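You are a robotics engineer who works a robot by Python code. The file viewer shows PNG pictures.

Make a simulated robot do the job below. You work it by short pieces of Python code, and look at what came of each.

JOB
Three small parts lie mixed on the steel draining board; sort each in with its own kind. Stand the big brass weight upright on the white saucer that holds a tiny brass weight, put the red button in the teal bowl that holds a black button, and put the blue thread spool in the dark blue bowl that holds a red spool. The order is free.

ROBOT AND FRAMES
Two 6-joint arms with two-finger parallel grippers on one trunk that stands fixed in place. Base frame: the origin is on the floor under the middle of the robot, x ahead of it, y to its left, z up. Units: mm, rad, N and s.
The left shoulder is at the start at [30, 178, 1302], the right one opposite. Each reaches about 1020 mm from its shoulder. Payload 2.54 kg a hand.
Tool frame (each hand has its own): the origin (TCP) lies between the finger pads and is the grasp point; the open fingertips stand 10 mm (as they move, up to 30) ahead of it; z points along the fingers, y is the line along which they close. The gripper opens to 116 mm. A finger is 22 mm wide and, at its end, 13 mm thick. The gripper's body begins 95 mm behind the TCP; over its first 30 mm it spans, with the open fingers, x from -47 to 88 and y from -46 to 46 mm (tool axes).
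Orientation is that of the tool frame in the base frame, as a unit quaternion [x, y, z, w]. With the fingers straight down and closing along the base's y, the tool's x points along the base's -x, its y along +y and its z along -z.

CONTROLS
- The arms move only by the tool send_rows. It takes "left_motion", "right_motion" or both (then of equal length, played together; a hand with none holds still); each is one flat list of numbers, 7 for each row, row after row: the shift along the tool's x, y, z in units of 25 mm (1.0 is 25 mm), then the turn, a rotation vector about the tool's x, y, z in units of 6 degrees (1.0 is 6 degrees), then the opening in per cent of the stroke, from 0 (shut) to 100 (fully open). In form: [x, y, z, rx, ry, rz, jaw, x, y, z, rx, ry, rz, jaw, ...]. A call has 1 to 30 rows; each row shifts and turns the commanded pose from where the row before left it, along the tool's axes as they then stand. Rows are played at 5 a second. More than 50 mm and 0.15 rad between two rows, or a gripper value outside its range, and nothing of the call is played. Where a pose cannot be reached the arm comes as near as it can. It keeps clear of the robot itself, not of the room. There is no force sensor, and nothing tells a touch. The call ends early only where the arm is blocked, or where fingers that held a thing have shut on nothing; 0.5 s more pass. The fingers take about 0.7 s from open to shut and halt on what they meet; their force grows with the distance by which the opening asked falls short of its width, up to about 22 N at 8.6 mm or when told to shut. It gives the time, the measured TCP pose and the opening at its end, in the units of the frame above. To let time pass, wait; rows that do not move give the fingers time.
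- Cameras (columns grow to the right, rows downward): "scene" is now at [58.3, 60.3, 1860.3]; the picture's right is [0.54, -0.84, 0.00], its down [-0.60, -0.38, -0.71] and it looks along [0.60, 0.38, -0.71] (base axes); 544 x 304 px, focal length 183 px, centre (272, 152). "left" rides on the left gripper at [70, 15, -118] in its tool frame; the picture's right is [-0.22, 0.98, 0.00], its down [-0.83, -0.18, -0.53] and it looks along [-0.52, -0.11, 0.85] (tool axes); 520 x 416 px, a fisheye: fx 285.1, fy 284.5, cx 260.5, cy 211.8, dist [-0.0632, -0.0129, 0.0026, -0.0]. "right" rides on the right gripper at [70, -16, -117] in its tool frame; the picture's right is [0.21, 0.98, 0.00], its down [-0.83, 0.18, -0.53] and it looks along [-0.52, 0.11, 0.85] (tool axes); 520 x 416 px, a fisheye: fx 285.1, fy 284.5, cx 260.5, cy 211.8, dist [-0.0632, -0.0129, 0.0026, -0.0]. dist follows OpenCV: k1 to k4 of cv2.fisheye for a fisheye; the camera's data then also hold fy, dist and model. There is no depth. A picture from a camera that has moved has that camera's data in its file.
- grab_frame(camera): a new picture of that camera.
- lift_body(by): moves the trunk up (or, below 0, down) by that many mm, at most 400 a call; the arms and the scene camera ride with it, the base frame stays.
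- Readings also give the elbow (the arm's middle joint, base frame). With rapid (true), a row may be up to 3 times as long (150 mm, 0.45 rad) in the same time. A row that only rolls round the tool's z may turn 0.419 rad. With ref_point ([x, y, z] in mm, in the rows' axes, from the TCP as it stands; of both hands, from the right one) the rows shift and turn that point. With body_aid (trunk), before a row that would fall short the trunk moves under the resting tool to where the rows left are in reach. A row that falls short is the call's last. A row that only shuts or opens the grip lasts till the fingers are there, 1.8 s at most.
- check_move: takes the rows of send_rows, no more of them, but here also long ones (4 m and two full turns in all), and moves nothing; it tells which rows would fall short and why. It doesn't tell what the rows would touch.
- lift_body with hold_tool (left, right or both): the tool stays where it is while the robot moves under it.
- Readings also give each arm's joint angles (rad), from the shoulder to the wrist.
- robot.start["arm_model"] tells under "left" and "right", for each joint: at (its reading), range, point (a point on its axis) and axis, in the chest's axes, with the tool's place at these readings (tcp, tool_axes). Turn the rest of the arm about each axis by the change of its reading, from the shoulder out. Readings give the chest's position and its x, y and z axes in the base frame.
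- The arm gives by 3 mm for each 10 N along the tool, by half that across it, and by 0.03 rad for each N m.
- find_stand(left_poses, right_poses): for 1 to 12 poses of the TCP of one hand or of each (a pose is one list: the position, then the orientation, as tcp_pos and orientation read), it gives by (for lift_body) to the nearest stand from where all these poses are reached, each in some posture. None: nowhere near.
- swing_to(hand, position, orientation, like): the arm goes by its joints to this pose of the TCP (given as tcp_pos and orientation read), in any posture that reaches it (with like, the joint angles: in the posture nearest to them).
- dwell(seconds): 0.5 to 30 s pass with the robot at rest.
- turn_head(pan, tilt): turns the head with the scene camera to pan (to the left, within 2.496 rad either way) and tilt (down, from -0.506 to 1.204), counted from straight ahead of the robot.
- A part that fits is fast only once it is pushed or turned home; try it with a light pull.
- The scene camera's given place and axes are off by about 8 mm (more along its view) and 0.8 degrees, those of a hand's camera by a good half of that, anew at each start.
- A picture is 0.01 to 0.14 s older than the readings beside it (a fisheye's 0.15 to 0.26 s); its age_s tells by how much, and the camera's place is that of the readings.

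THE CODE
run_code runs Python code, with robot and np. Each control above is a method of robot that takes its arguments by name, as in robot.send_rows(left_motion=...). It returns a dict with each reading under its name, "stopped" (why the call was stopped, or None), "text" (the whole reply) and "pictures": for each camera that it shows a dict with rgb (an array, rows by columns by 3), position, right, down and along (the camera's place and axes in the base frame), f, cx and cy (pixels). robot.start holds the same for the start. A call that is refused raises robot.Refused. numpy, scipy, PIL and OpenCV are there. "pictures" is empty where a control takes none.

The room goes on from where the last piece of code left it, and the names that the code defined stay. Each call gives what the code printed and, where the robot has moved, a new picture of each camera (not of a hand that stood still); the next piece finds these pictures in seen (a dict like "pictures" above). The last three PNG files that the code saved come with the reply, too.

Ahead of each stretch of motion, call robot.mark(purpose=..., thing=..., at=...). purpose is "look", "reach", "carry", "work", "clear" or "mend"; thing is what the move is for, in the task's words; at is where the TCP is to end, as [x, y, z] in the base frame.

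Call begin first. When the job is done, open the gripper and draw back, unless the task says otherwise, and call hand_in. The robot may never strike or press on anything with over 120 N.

Request:
begin()

```text
The code runs in /workdir/runs/start0.
t: 0.0
left_tcp_pos: [424.8, 371.3, 1277.4]
left_orientation: [0.0, 1.0, 0.0, 0.0]
left_width: 115.9
left_joint angles: [0.447, 0.073, 0.0, 1.974, -0.002, 1.562, -0.447]
left_elbow: [54.1, 190.8, 1654.1]
right_tcp_pos: [535.2, -38.8, 1170.9]
right_orientation: [0.0, 1.0, -0.001, -0.001]
right_width: 115.9
right_joint angles: [-0.257, 0.456, 0.0, 2.238, 0.003, 1.564, 0.258]
right_elbow: [178.3, -138.7, 1618.8]
trunk travel left (down, up): [-350.0, 190.0]
chest position: [9.5, 8.1, 1303.7]
chest axes: [[1.0, -0.0003, -0.0071], [0.0002, 1.0, -0.0066], [0.0071, 0.0066, 1.0]]
head pan, tilt: [0.567, 0.777]
at 0 s; pictures: scene, right, left
```

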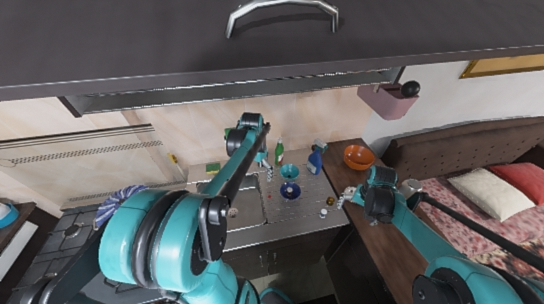

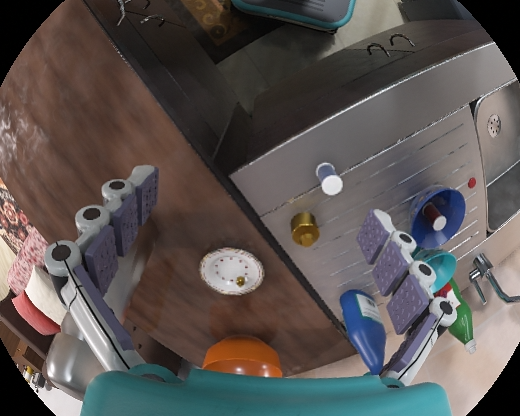

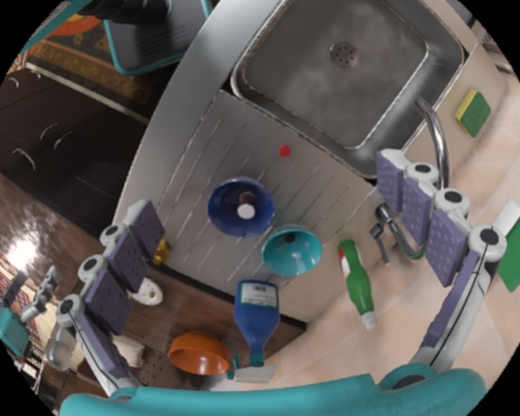

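```python
import cv2
from PIL import Image
from scipy.spatial.transform import Rotation as R
S=robot.start
print(S.keys())
for k,p in S['pictures'].items():
    print(k,{a:b for a,b in p.items() if a!='rgb'})
    Image.fromarray(p['rgb']).resize((p['rgb'].shape[1]*3,p['rgb'].shape[0]*3),Image.BICUBIC).save(f'{k}3.png')
print(S['arm_model'])
```

```text
dict_keys(['stopped', 'text', 't', 'left_tcp_pos', 'left_orientation', 'left_width', 'left_joint angles', 'left_elbow', 'right_tcp_pos', 'right_orientation', 'right_width', 'right_joint angles', 'right_elbow', 'trunk travel left (down, up)', 'chest position', 'chest axes', 'head pan, tilt', 'pictures', 'arm_model'])
scene {'position': array([  58.3,   60.3, 1860.3]), 'right': array([ 0.5376, -0.8432,  0.0018]), 'down': array([-0.596 , -0.3815, -0.7065]), 'along': array([ 0.5964,  0.3788, -0.7077]), 'f': 182.9, 'cx': 272.0, 'cy': 152.0, 'age_s': 0.115}
right {'position': array([ 465.2,  -54.2, 1288.3]), 'right': array([-2.132e-01,  9.770e-01,  4.000e-04]), 'down': array([0.8257, 0.18  , 0.5347]), 'along': array([ 0.5222,  0.1143, -0.8451]), 'f': 285.1, 'cx': 260.5, 'cy': 211.8, 'fy': 284.5, 'dist': array([-0.0632, -0.0129,  0.0026, -0.    ]), 'model': 'fisheye', 'age_s': 0.217}
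left {'position': array([ 354.7,  387.3, 1394.8]), 'right': array([ 2.143e-01,  9.768e-01, -5.000e-04]), 'down': array([ 0.8261, -0.181 ,  0.5336]), 'along': array([ 0.5211, -0.1147, -0.8458]), 'f': 285.1, 'cx': 260.5, 'cy': 211.8, 'fy': 284.5, 'dist': array([-0.0632, -0.0129,  0.0026, -0.    ]), 'model': 'fisheye', 'age_s': 0.191}
{'left': {'at': [0.44715, 0.074, 0.0, 1.97467, -0.00227, 1.56277, -0.4475], 'range': [[-2.25147, 2.25147], [-0.90757, 1.46608], [0.0, 0.0], [0.48869, 2.9147], [-2.86234, 2.86234], [-2.00713, 2.00713], [-3.00197, 3.00197]], 'point': [[22.0, 170.6, -164.3], [20.8, 169.5, -0.5], [27.1, 172.2, 105.3], [41.9, 178.5, 352.3], [313.4, 309.2, 226.8], [403.6, 352.4, 227.8], [404.4, 353.2, 162.8]], 'axis': [[-0.0071, -0.0066, 1.0], [0.0, 0.0, 0.0], [0.0, 0.0, 0.0], [0.0, 0.0, 0.0], [-0.9016, -0.4325, -0.0092], [-0.4325, 0.9016, 0.0052], [-0.0132, -0.0121, 0.9998]], 'slides': [False, False, False, False, False, False, False], 'tcp': [406.8, 355.4, -17.2], 'tool_axes': [[-0.9999, 0.0003, -0.0132], [0.0002, 0.9999, 0.0121], [0.0132, 0.0121, -0.9998]]}, 'right': {'at': [-0.25744, 0.45588, 0.0, 2.23699, 0.00349, 1.56312, 0.25779], 'range': [[-2.25147, 2.25147], [-0.90757, 1.46608], [0.0, 0.0], [0.48869, 2.9147], [-2.86234, 2.86234], [-2.00713, 2.00713], [-3.00197, 3.00197]], 'point': [[22.0, -185.6, -166.6], [20.8, -186.7, -2.9], [65.3, -175.4, 92.8], [169.1, -149.2, 315.9], [418.7, -82.5, 116.4], [515.4, -57.1, 117.2], [516.3, -56.3, 52.2]], 'axis': [[0.0071, 0.0066, -1.0], [0.0, 0.0, 0.0], [0.0, 0.0, 0.0], [0.0, 0.0, 0.0], [0.967, 0.2546, 0.0085], [-0.2546, 0.967, 0.0081], [0.0135, 0.0119, -0.9998]], 'slides': [False, False, False, False, False, False, False], 'tcp': [518.7, -54.1, -127.7], 'tool_axes': [[-0.9999, 0.0004, -0.0135], [0.0002, 0.9999, 0.0119],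 [0.0135, 0.0119, -0.9998]]}}
at 0 s; pictures: scene3.png, right3.png, left3.png
```

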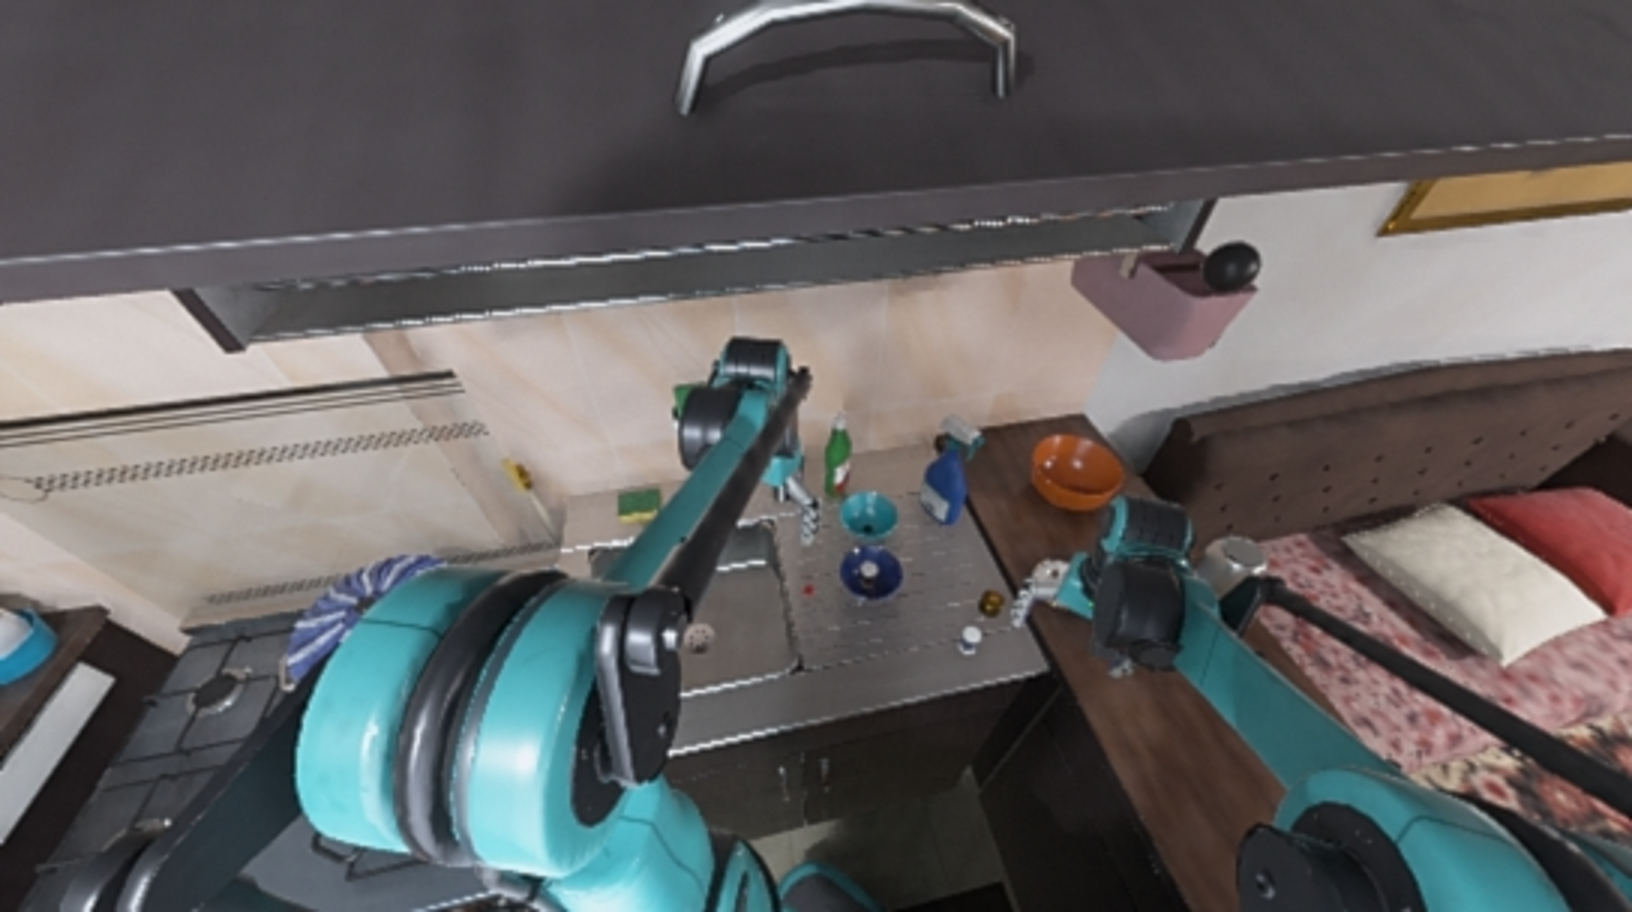

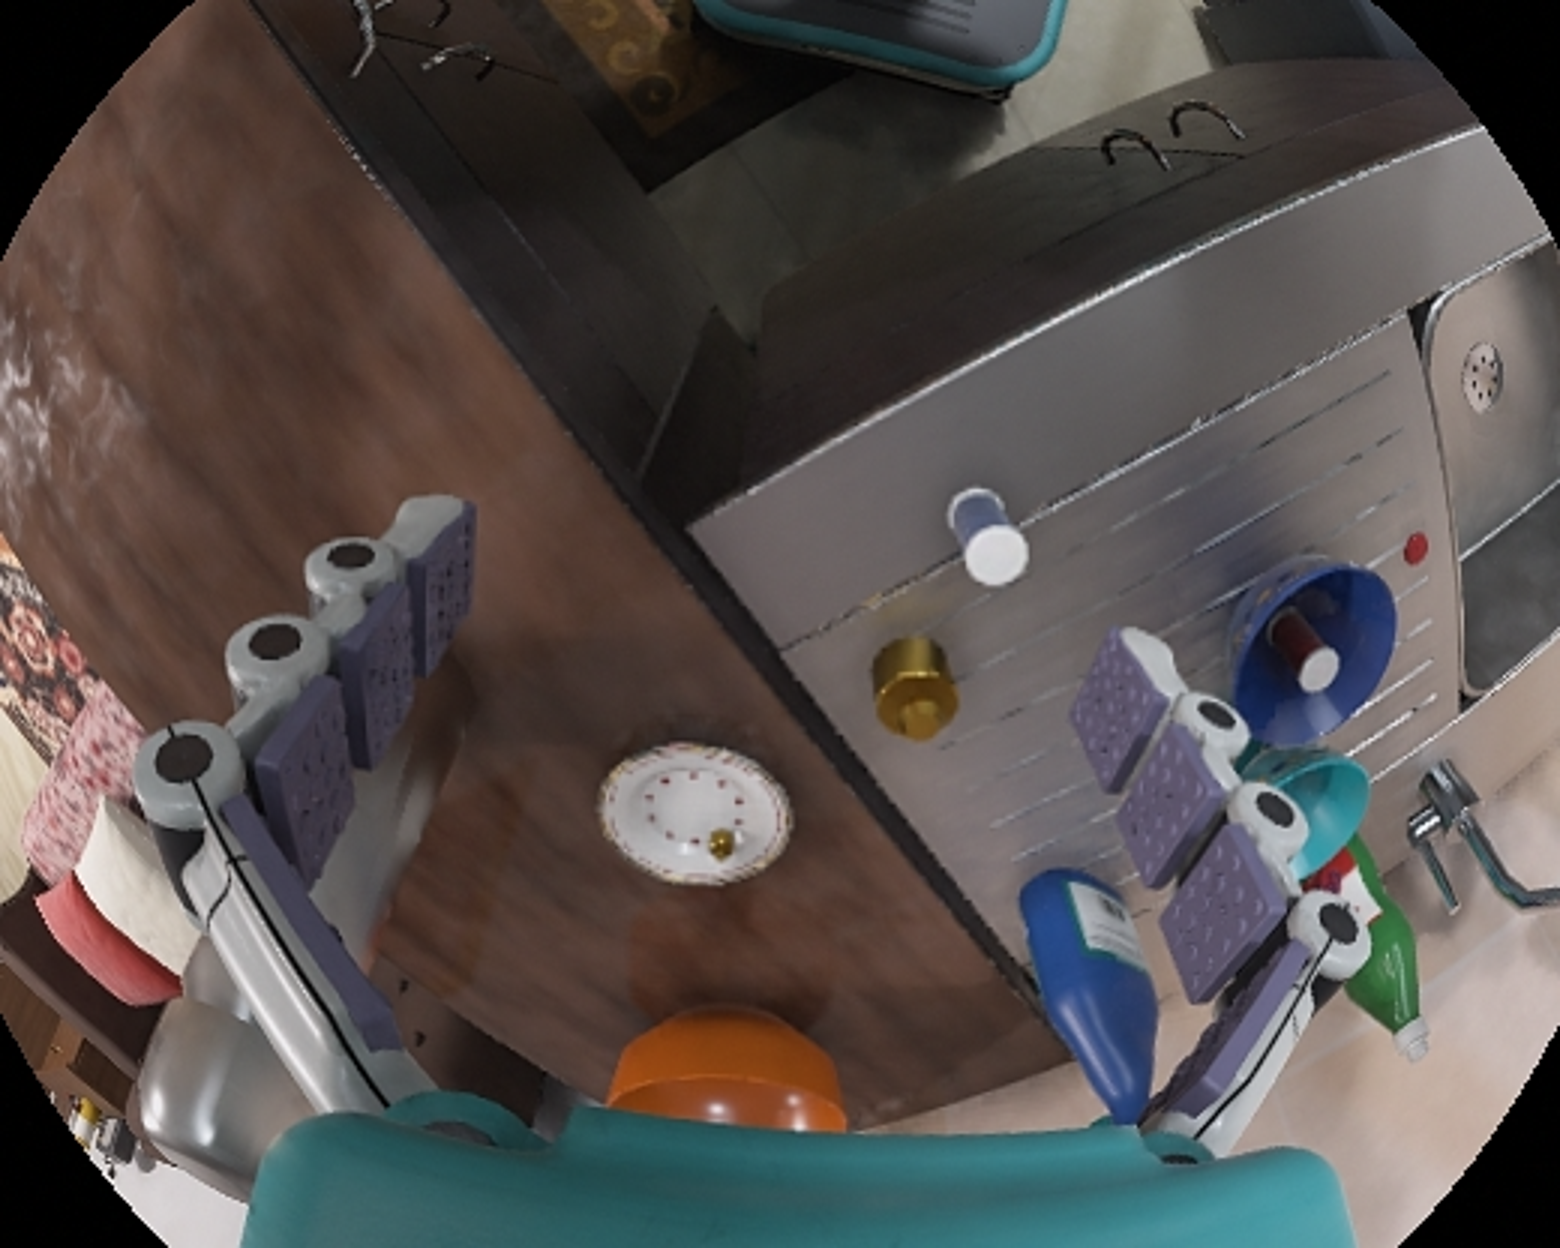

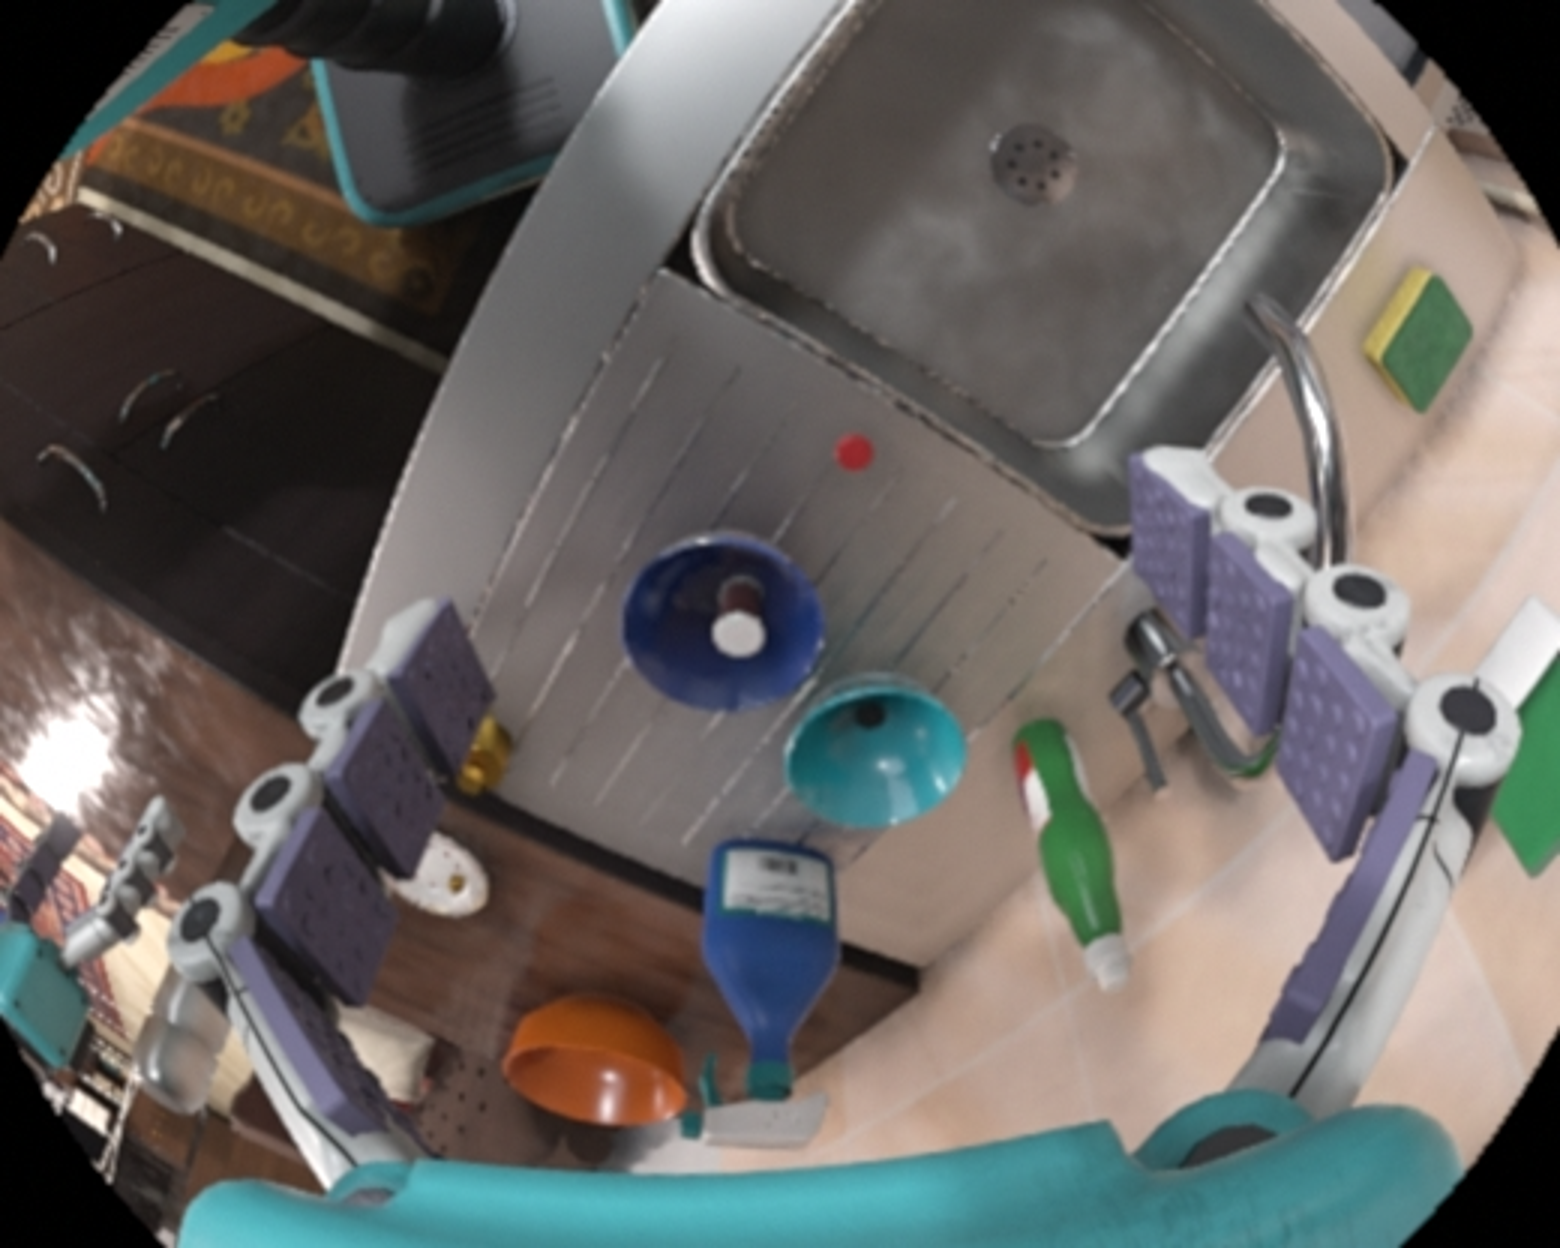

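```python
def ray(p,u,v):
    if p.get('model')=='fisheye':
        K=np.array([[p['f'],0,p['cx']],[0,p['fy'],p['cy']],[0,0,1]])
        xd=(u-p['cx'])/p['f']; yd=(v-p['cy'])/p['fy']
        td=np.hypot(xd,yd); k=p['dist']; t=td
        for i in range(30):
            t=td/(1+k[0]*t**2+k[1]*t**4+k[2]*t**6+k[3]*t**8)
        c=np.array([np.sin(t)*xd/max(td,1e-9),np.sin(t)*yd/max(td,1e-9),np.cos(t)])
    else:
        c=np.array([(u-p['cx'])/p['f'],(v-p['cy'])/p['f'],1])
    d=c[0]*p['right']+c[1]*p['down']+c[2]*p['along']
    return np.array(p['position'],float),d/np.linalg.norm(d)
def proj(p,X):
    d=np.asarray(X,float)-p['position']
    x=d@p['right'];y=d@p['down'];z=d@p['along']
    if p.get('model')=='fisheye':
        r=np.hypot(x,y);t=np.arctan2(r,z);k=p['dist']
        td=t*(1+k[0]*t**2+k[1]*t**4+k[2]*t**6+k[3]*t**8)
        return np.stack([p['cx']+p['f']*td*x/r,p['cy']+p['fy']*td*y/r],-1)
    return np.stack([p['cx']+p['f']*x/z,p['cy']+p['f']*y/z],-1)
def tri(*obs):
    A=np.zeros((3,3));b=np.zeros(3);rs=[]
    for p,u,v in obs:
        o,d=ray(p,u,v);M=np.eye(3)-np.outer(d,d);A+=M;b+=M@o;rs.append((o,M))
    X=np.linalg.solve(A,b)
    return X.round(1),[round(float(np.linalg.norm(M@(X-o))),1) for o,M in rs]
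def onz(p,u,v,z):
    o,d=ray(p,u,v);return (o+d*(z-o[2])/d[2]).round(1)
def crop(p,u0,v0,u1,v1,name,s=8,pts=None,grid=True):
    im=cv2.resize(np.ascontiguousarray(p['rgb'][v0:v1,u0:u1]),None,fx=s,fy=s,interpolation=cv2.INTER_CUBIC)
    if grid:
        for u in range((u0+9)//10*10,u1,10):
            x=int((u-u0+.5)*s);cv2.line(im,(x,0),(x,8),(255,255,0),1);cv2.putText(im,str(u),(x-12,20),0,.4,(255,255,0),1)
        for v in range((v0+9)//10*10,v1,10):
            y=int((v-v0+.5)*s);cv2.line(im,(0,y),(8,y),(255,255,0),1);cv2.putText(im,str(v),(10,y+4),0,.4,(255,255,0),1)
    if pts is not None:
        for q in proj(p,np.array(pts)):
            cv2.circle(im,(int((q[0]-u0+.5)*s),int((q[1]-v0+.5)*s)),1,(0,255,0),-1)
    Image.fromarray(im).save(name)
P0=S['pictures'];sc,rc,lc=P0['scene'],P0['right'],P0['left']
f=lambda u,v:((u+.5)/3-.5,(v+.5)/3-.5)
print('button',tri((rc,*f(1415,548)),(lc,*f(854,452))),tri((sc,*f(808,590)),(rc,*f(1415,548)),(lc,*f(854,452))))
print('redspool top',tri((rc,*f(1319,669)),(lc,*f(739,634))),tri((sc,*f(870,569)),(rc,*f(1319,669)),(lc,*f(739,634))))
print('tiny',tri((rc,*f(721,845)),(lc,*f(456,883))))
print('blue spool top',tri((rc,*f(996,554)),(sc,*f(971,634))))
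print('weight top',tri((rc,*f(920,722)),(sc,*f(993,598)),(lc,*f(470,781))))
print('drain',tri((rc,*f(1481,377)),(sc,*f(698,637)),(lc,*f(1033,164))))
print('green cap',tri((rc,*f(1415,1050)),(sc,*f(840,418)),(lc,*f(1111,980))))
print('black btn',tri((sc,*f(868,528)),(lc,*f(869,713))))
crop(rc,270,150,370,260,'a.png');crop(lc,195,130,335,290,'b.png',7);crop(sc,255,130,375,230,'c.png')
```

```text
button (array([545.8, 392.5, 894.1]), [5.3, 5.3]) (array([545.7, 391.6, 894.1]), [1.3, 5.5, 5.2])
redspool top (array([627.1, 300.7, 947.4]), [3.7, 3.7]) (array([626.2, 298.9, 946.6]), [3.7, 5.2, 2.8])
tiny (array([830.1, -11.2, 936.3]), [2.8, 2.8])
blue spool top (array([613.2,  80.8, 933.3]), [4.3, 4.3])
weight top (array([703.2,  70.9, 946.5]), [7.3, 9.7, 2.4])
drain (array([392.3, 579.1, 738.5]), [6.9, 5.3, 11.5])
green cap (array([ 817.4,  489.5, 1113.6]), [3.2, 8.0, 6.5])
black btn (array([753.4, 367.2, 882.2]), [1.4, 1.4])
at 0 s; pictures: a.png, b.png, c.png
```

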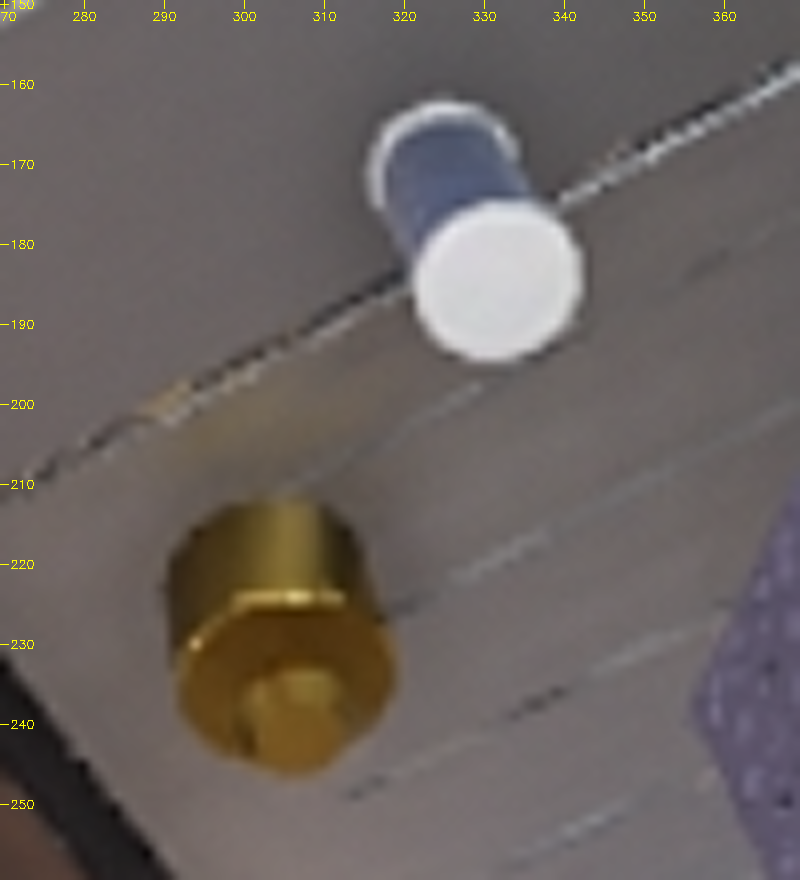

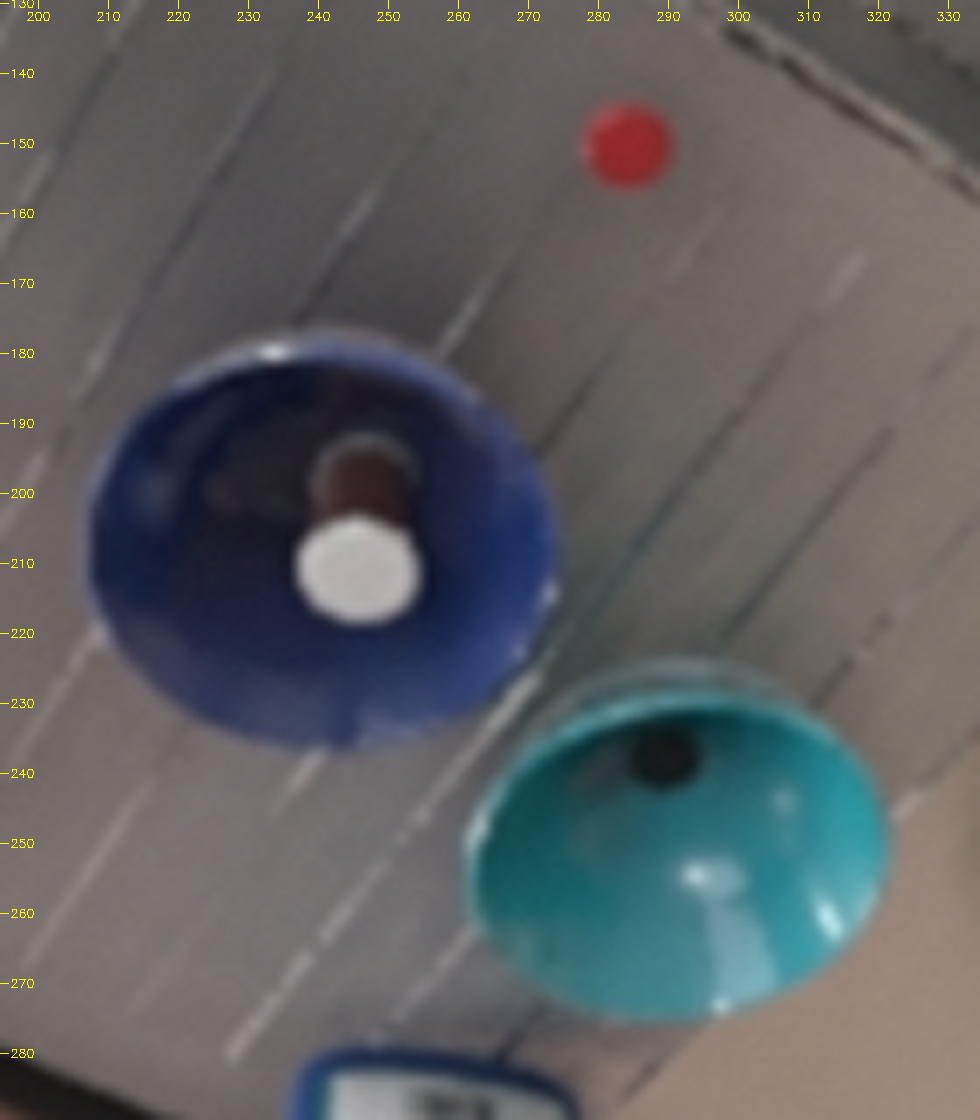

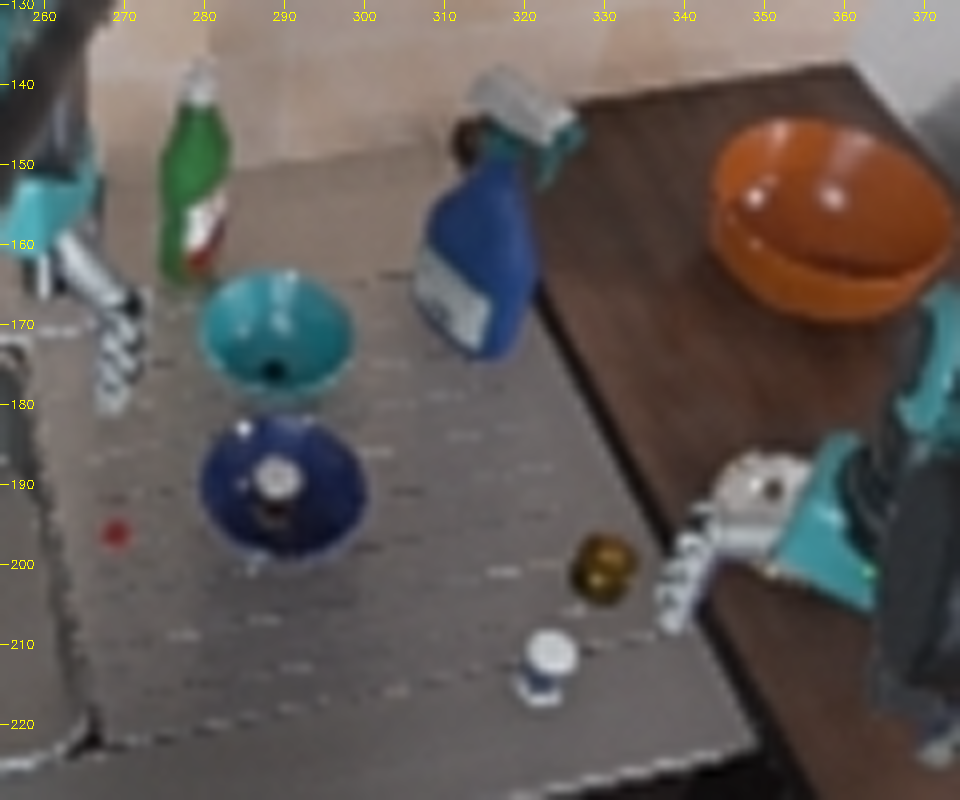

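```python
crop(rc,400,85,520,300,'a.png',6);crop(rc,185,235,285,310,'b.png',10);crop(lc,120,225,200,315,'c.png',10)
```

```text
at 0 s; pictures: a.png, b.png, c.png
```

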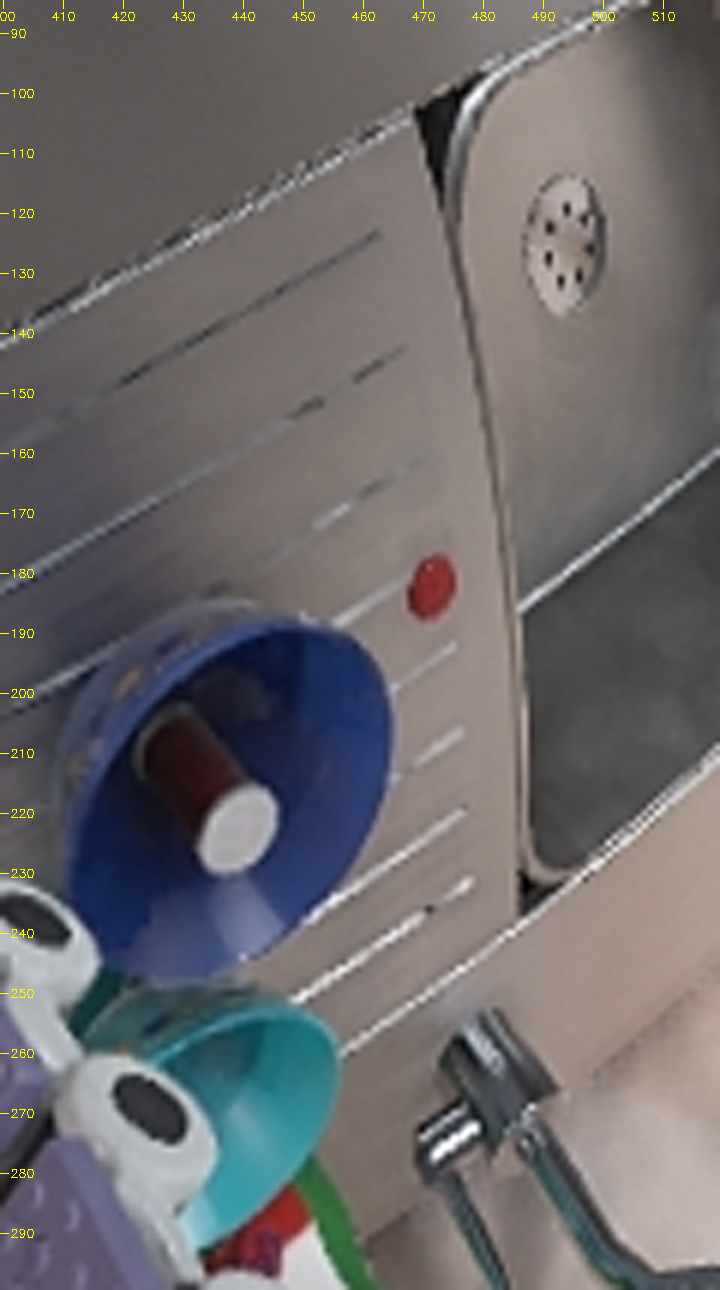

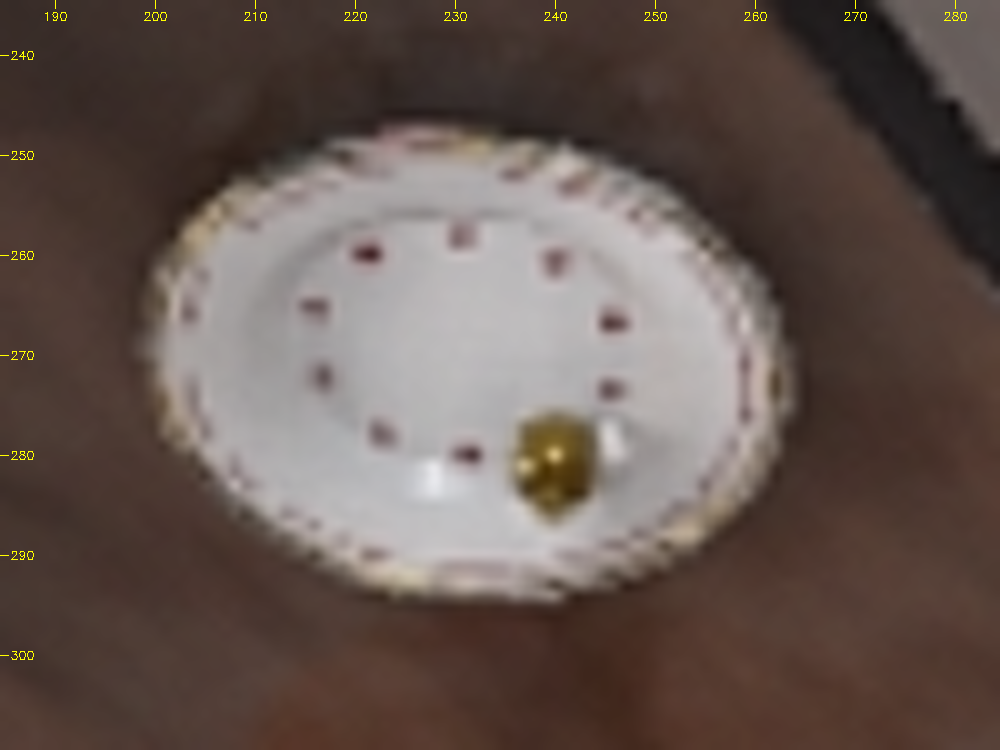

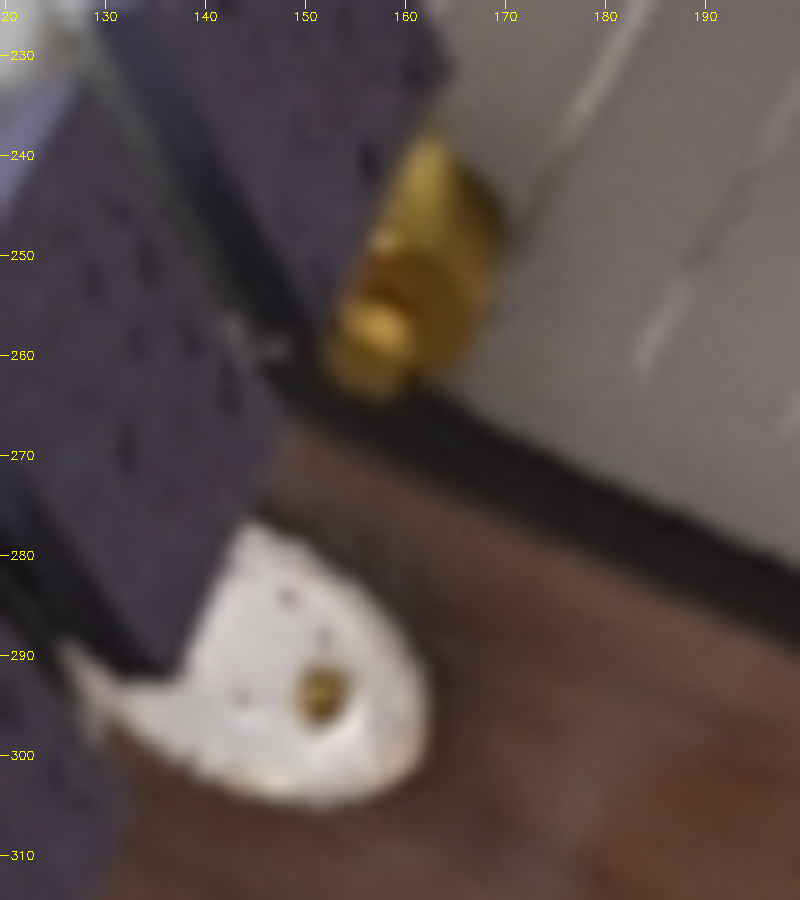

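```python
crop(lc,205,30,385,200,'a.png',6);crop(sc,200,150,300,260,'b.png',10);crop(rc,220,160,390,320,'c.png',6)
```

```text
at 0 s; pictures: a.png, b.png, c.png
```

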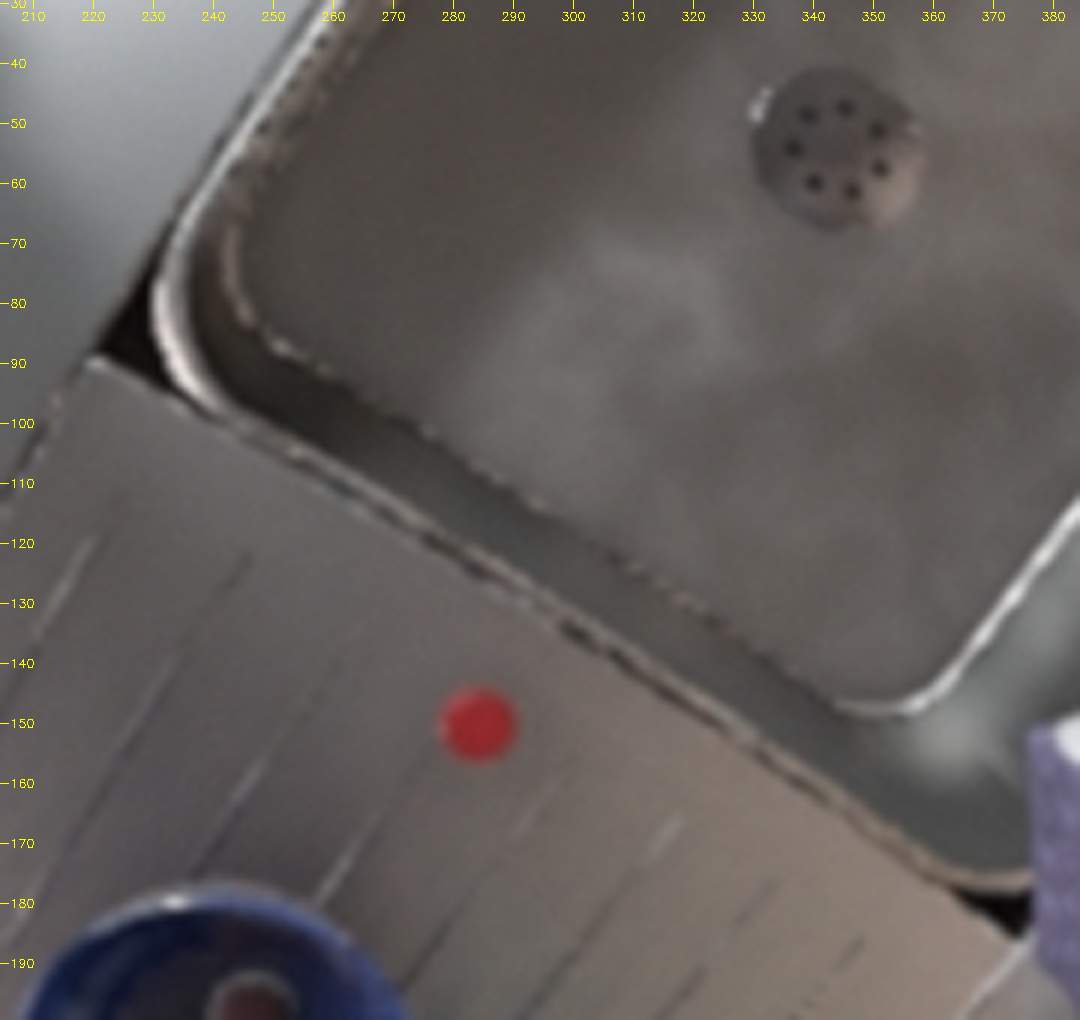

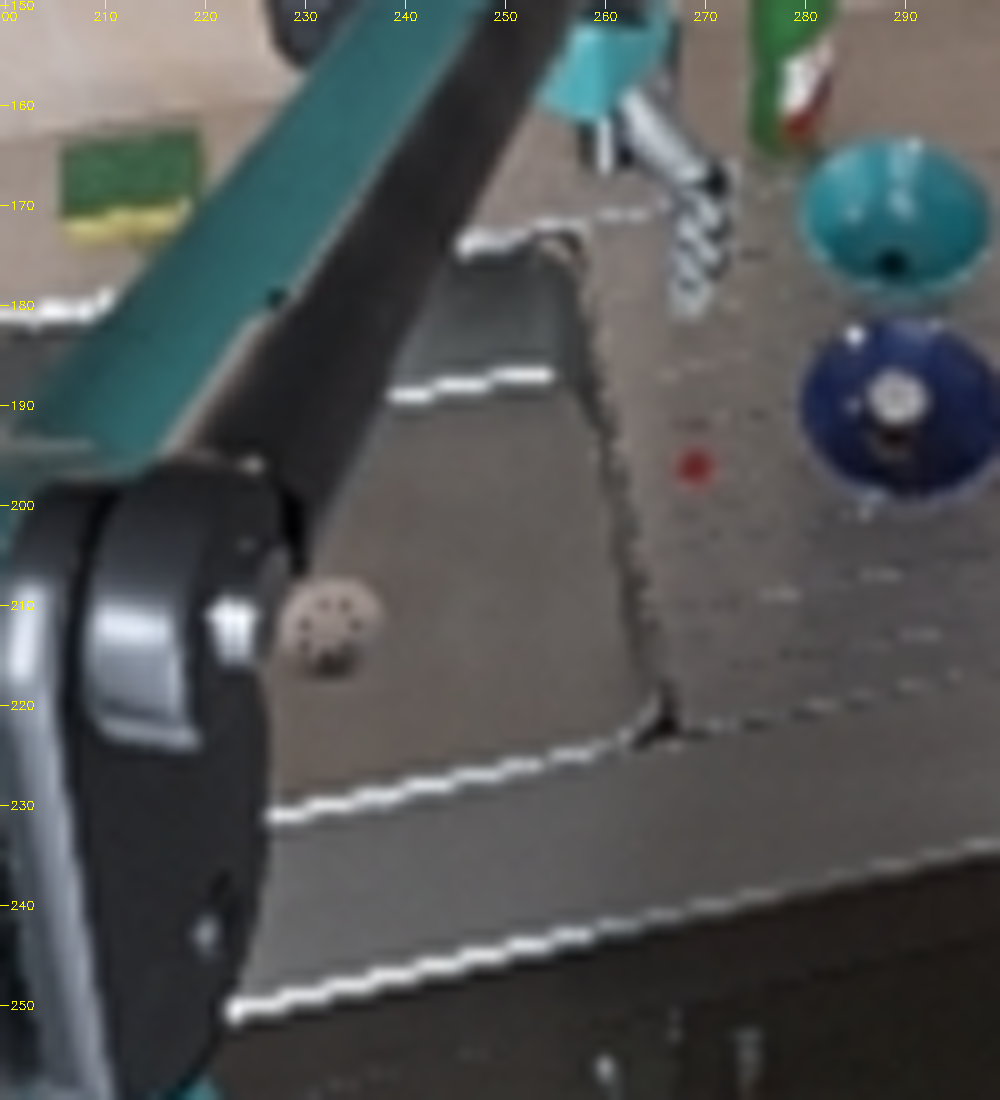

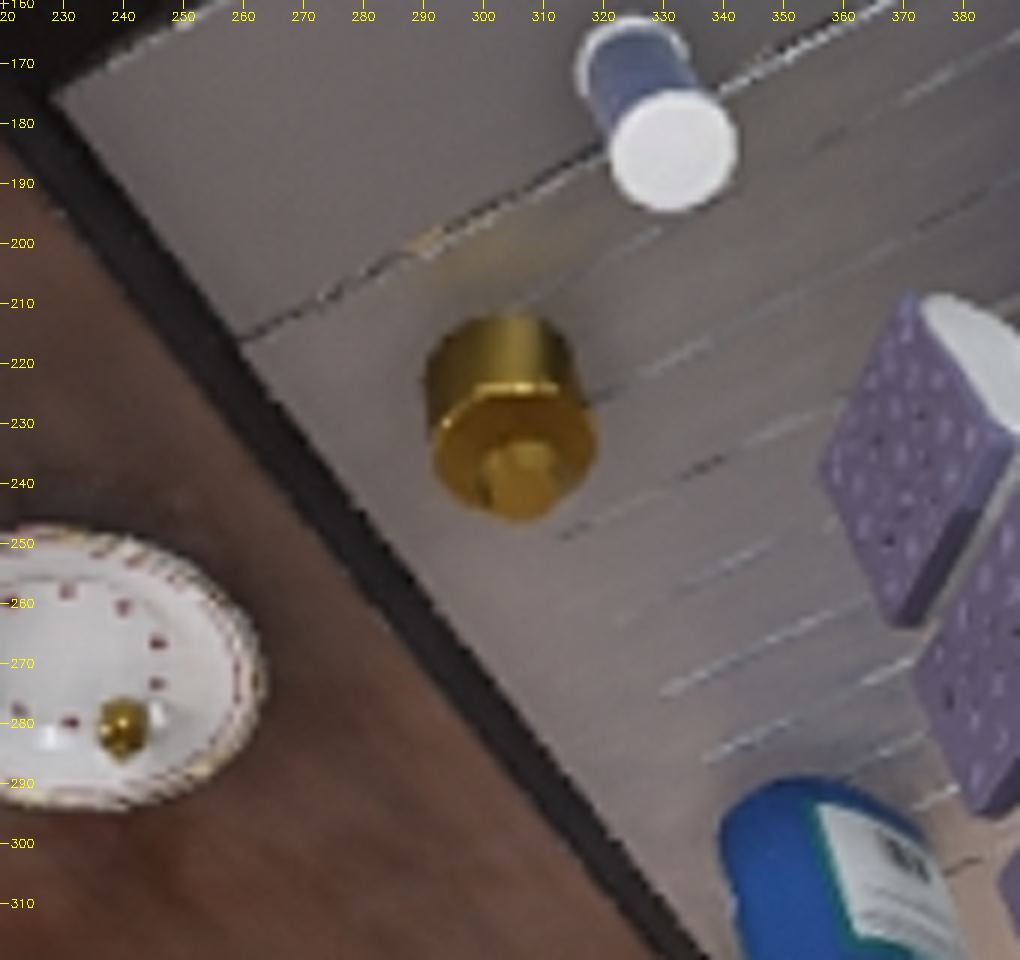

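```python
from scipy.optimize import least_squares
IM={'s0':('scene',sc),'r0':('right',rc),'l0':('left',lc)}
OB={
'button':{'r0':(471.4,182.3),'l0':(284.3,150.3),'s0':(269,196.1)},
'redtop':{'r0':(439.1,222.5),'l0':(245.7,211),'s0':(289.4,189.3)},
'drain':{'r0':(494,125.3),'l0':(344.3,54.4),'s0':(232.5,212)},
'cornF':{'r0':(468.2,102.7),'l0':(220.3,87.8),'s0':(267.2,222.8)},
'cornB':{'r0':(485.8,237.5),'l0':(374.3,186.2),'s0':(257.5,172.5)},
'tiny':{'r0':(239.8,280.6),'l0':(151.6,294),'s0':(351,190.5)},
'bluetop':{'r0':(331.6,184.5),'s0':(323.4,211)},
'cfr':{'r0':(228,175.5),'s0':(349.5,222.5)},
'wknob':{'r0':(306.3,241.8),'l0':(155.8,261)},
'g1':{'r0':(463,123),'l0':(220.3,118.5)},
'g2':{'r0':(467.3,142),'l0':(246,121.5)},
'g6':{'r0':(477,206.3),'l0':(318,165.5)},
'dotA':{'r0':(245.8,266.7),'l0':(148.4,284.2)},
'dotB':{'r0':(245.6,273.3),'l0':(152,288.2)},
'dotC':{'r0':(231.3,279.9),'l0':(143.7,294.2)},
'black':{'l0':(289.4,237.9),'s0':(288.7,175.9)},
}
del OB['g1'],OB['g2']
CAMS=['scene','right','left']
COR={c:np.zeros(6) for c in CAMS}
def corr(p,c):
    B=np.stack([p['right'],p['down'],p['along']],1)
    B2=B@R.from_rotvec(c[3:]).as_matrix()
    q=dict(p);q['position']=p['position']+B@c[:3];q['right'],q['down'],q['along']=B2.T
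    return q
def C(k): return corr(IM[k][1],COR[IM[k][0]])
PLANE={'cornF':0,'cornB':0,'cfr':0,'button':3}
def BA(verbose=True):
    names=[n for n in OB if len(OB[n])>1]
    X0=[tri(*[(IM[k][1],*uv) for k,uv in OB[n].items()])[0] for n in names]
    sig=np.array([[5,5,9,.009,.009,.009],[3,3,4,.005,.005,.005],[3,3,4,.005,.005,.005]])
    def res(x,out=None):
        cs=x[:18].reshape(3,6)*sig;z0=x[18];X=x[19:].reshape(-1,3)
        cam={k:corr(p,cs[CAMS.index(c)]) for k,(c,p) in IM.items()}
        r=list(x[:18])
        for n,Xi in zip(names,X):
            e={k:(proj(cam[k],Xi)-uv) for k,uv in OB[n].items()}
            for k in e:r+=list(e[k]/.5)
            if n in PLANE:r.append((Xi[2]-z0-PLANE[n])/1.5)
            if out is not None: out[n]=(Xi.round(1),{k:e[k].round(1).tolist() for k in e})
        return np.array(r)
    s=least_squares(res,np.r_[np.zeros(18),895,np.ravel(X0)],loss='soft_l1',f_scale=2)
    o={};res(s.x,o)
    cov=np.linalg.inv(s.jac.T@s.jac);sd=np.sqrt(np.diag(cov))
    for i,c in enumerate(CAMS):COR[c]=(s.x[:18].reshape(3,6)*sig)[i]
    if verbose:
        for c in CAMS:print(c,COR[c].round(4))
        print('z0',s.x[18].round(1),sd[18].round(1))
        for i,n in enumerate(names):print(n,o[n][0],sd[19+3*i:22+3*i].round(1),o[n][1])
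    return {n:o[n][0] for n in o},s.x[18]
np.set_printoptions(suppress=True)
PT,z0=BA()
```

```text
scene [ 0.1882 -0.9981 -6.9892  0.0023 -0.0046 -0.0113]
right [ 0.8684 -1.5323 -3.9963  0.0047  0.0056 -0.0016]
left [ 0.4237  1.3503  6.3847 -0.0043 -0.0014  0.0044]
z0 898.9 6.0
button [542.3 390.6 902.5] [3.8 3.6 6. ] {'r0': [-0.2, -0.1], 'l0': [0.1, -0.0], 's0': [-0.0, 0.1]}
redtop [622.7 300.3 953.4] [4.  3.2 5.4] {'r0': [-0.1, 0.1], 'l0': [-0.1, -0.2], 's0': [-0.1, -0.3]}
drain [389.1 573.2 751. ] [3.9 5.7 8.6] {'r0': [0.1, -0.1], 'l0': [0.1, 0.2], 's0': [-0.0, 0.5]}
cornF [403.2 306.6 898.5] [3.3 3.1 5.8] {'r0': [0.2, -0.0], 'l0': [0.0, 0.1], 's0': [0.4, 0.2]}
cornB [654.7 561.5 898.7] [4.9 5.3 6.2] {'r0': [0.1, 0.1], 'l0': [-0.2, -0.1], 's0': [-0.3, -0.4]}
tiny [826.8  -8.8 937.1] [6.5 3.5 6.6] {'r0': [0.0, 0.1], 'l0': [0.0, -0.2], 's0': [0.2, -0.0]}
bluetop [606.7  80.3 947.2] [4.9 3.9 9.1] {'r0': [-0.0, -0.1], 's0': [0.0, -0.2]}
cfr [647.9 -61.5 899. ] [4.5 3.6 6.2] {'r0': [-0.1, 0.0], 's0': [-0.3, 0.1]}
wknob [705.3  73.  953.7] [4.7 3.  5.8] {'r0': [-0.0, 0.1], 'l0': [-0.0, -0.2]}
g6 [585.2 447.5 903. ] [4.2 4.1 6.3] {'r0': [0.0, -0.2], 'l0': [0.1, 0.2]}
dotA [796.  -4. 931.] [6.1 3.4 6.6] {'r0': [-0.0, 0.0], 'l0': [-0.0, -0.1]}
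dotB [812.   -1.3 930.9] [6.3 3.4 6.6] {'r0': [0.0, -0.0], 'l0': [0.0, 0.0]}
dotC [816.3 -25.  948.2] [6.5 3.5 6.6] {'r0': [0.0, -0.3], 'l0': [0.0, 0.4]}
black [738.4 365.8 906.8] [ 9.4  3.8 11.8] {'l0': [-0.0, -0.0], 's0': [0.0, -0.1]}
at 0 s; pictures: none, as the robot has not moved
```

```python
del OB['dotC']
PT,z0=BA(False)
def fitcircle(obs,c0,fixz=None):
    def res(x):
        z=x[2] if fixz is None else fixz
        r=[]
        for k,pts in obs.items():
            p=C(k)
            for u,v in pts:
                o,d=ray(p,u,v);X=o+d*(z-o[2])/d[2]
                r.append(np.hypot(X[0]-x[0],X[1]-x[1])-x[3])
        return np.array(r)
    s=least_squares(res,c0);return s.x.round(1),np.abs(s.fun).max().round(1)
def cp(u0,v0,s,L): return [(u0+x/s-.5,v0+y/s-.5) for x,y in L]
bl={'l0':cp(195,130,7,[(88,550),(120,450),(200,380),(310,350),(420,375),(510,445),(556,550),(530,650),(450,722),(340,750),(220,725),(130,660)]),
'r0':cp(400,85,6,[(295,620),(360,645),(394,720),(370,825),(300,920),(200,975),(72,880),(90,800),(140,710),(210,645)])}
print('blue bowl',fitcircle(bl,[620,290,950,60]))
tl={'l0':cp(195,130,7,[(468,860),(500,780),(580,718),(700,692),(810,720),(875,780),(890,850),(850,940),(770,1000),(670,1023),(560,1000),(490,940)]),
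'r0':cp(400,85,6,[(260,995),(320,1020),(340,1070),(320,1140),(260,1215),(200,1020),(150,1055)])}
print('teal bowl',fitcircle(tl,[740,360,950,60]))
print('spool base',fitcircle({'r0':cp(270,150,8,[(367,178),(375,140),(405,110),(447,100),(490,113),(517,150),(378,212)])},[610,80,900,15],fixz=z0+2))
print('spool top',fitcircle({'r0':cp(270,150,8,[(412,290),(440,222),(505,200),(565,225),(584,275),(555,338),(490,362),(432,338)])},[610,80,900,15],fixz=947))
wt={'r0':cp(270,150,8,[(177,690),(200,635),(250,600),(330,600),(380,630),(397,675),(360,740),(210,745)])}
for z in (935,940):print('w shoulder',z,fitcircle(wt,[700,70,900,20],fixz=z))
print('w base',fitcircle({'r0':cp(270,150,8,[(167,580),(180,545),(230,503),(290,495),(340,510),(368,550)])},[700,70,900,20],fixz=z0))
dots=[(221.2,259.8),(230.6,258),(240,260.6),(245.8,266.7),(245.6,273.3),(231.3,279.9),(222.7,277.8),(216.7,272),(216,265.1)]
print('dots',fitcircle({'r0':dots},[800,-30,900,20],fixz=931))
print('saucer rim',fitcircle({'r0':cp(185,235,10,[(140,340),(200,210),(420,122),(620,165),(750,260),(795,380),(720,520),(520,602),(350,580),(200,470)])},[800,-30,900,50],fixz=940))
print('spray top',tri((C('l0'),255,374),(C('s0'),319,142)))
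print('tap tip',onz(C('l0'),418,100,1050),onz(C('l0'),418,100,1100))
for uv in [(300,149),(360,137.5)]:print('wall',onz(C('s0'),*uv,900),onz(C('s0'),*uv,925))
for z in (1450,1500,1550,1600):print(z,'cab edge',onz(C('s0'),78,117,z),onz(C('s0'),400,67,z),onz(C('s0'),58,97,z),onz(C('s0'),543,54,z))
print(PT,z0)
```

```text
blue bowl (array([614.6, 292.6, 959.1,  60.1]), np.float64(1.9))
teal bowl (array([737.9, 366.5, 959.1,  62.8]), np.float64(4.5))
spool base (array([606.9,  80.2, 900. ,  15. ]), np.float64(0.2))
spool top (array([ 607.1,   80.7, 1990.3,   15.7]), np.float64(0.5))
w shoulder 935 (array([705.6,  74.1, 899.9,  21.6]), np.float64(0.7))
w shoulder 940 (array([702.2,  72.3, 899. ,  21.3]), np.float64(0.7))
w base (array([  705.8,    75.4, -2527.5,    21.9]), np.float64(0.3))
dots (array([808.4, -28.4, 897.7,  27. ]), np.float64(0.2))
saucer rim (array([ 807.8,  -27.6, 4516.7,   57.2]), np.float64(1.8))
spray top (array([ 876.5,  260.6, 1152.7]), [0.9, 0.9])
tap tip [ 442.8  585.3 1050. ] [ 430.6  556.1 1100. ]
wall [1013.9  422.6  900. ] [989.1 413.2 925. ]
wall [1406.5   75.4  900. ] [1371.5   75.   925. ]
1450 cab edge [ 146.5 1027.7 1450. ] [1452.9   34.5 1450. ] [ 164.3 1287.8 1450. ] [2313.6 -792.  1450. ]
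1500 cab edge [ 135.5  911.2 1500. ] [1284.9   37.3 1500. ] [ 151.2 1140.  1500. ] [2042.2 -689.9 1500. ]
1550 cab edge [ 124.4  794.7 1550. ] [1116.9   40.1 1550. ] [ 138.   992.2 1550. ] [1770.8 -587.8 1550. ]
1600 cab edge [ 113.4  678.2 1600. ] [ 948.9   42.9 1600. ] [ 124.8  844.5 1600. ] [1499.4 -485.7 1600. ]
{'button': array([542.5, 390.7, 902.1]), 'redtop': array([622.8, 300.4, 953.1]), 'drain': array([389.1, 573.6, 750.2]), 'cornF': array([403.2, 306.7, 898.1]), 'cornB': array([654.9, 561.7, 898.3]), 'tiny': array([827.3,  -8.9, 936.6]), 'bluetop': array([606.9,  80.3, 946.9]), 'cfr': array([648.2, -61.7, 898.6]), 'wknob': array([705.6,  73. , 953.2]), 'g6': array([585.3, 447.7, 902.6]), 'dotA': array([796.5,  -4.1, 930.5]), 'dotB': array([812.5,  -1.4, 930.3]), 'black': array([738.6, 366. , 906.4])} 898.4988132293452
at 0 s; pictures: none, as the robot has not moved
```

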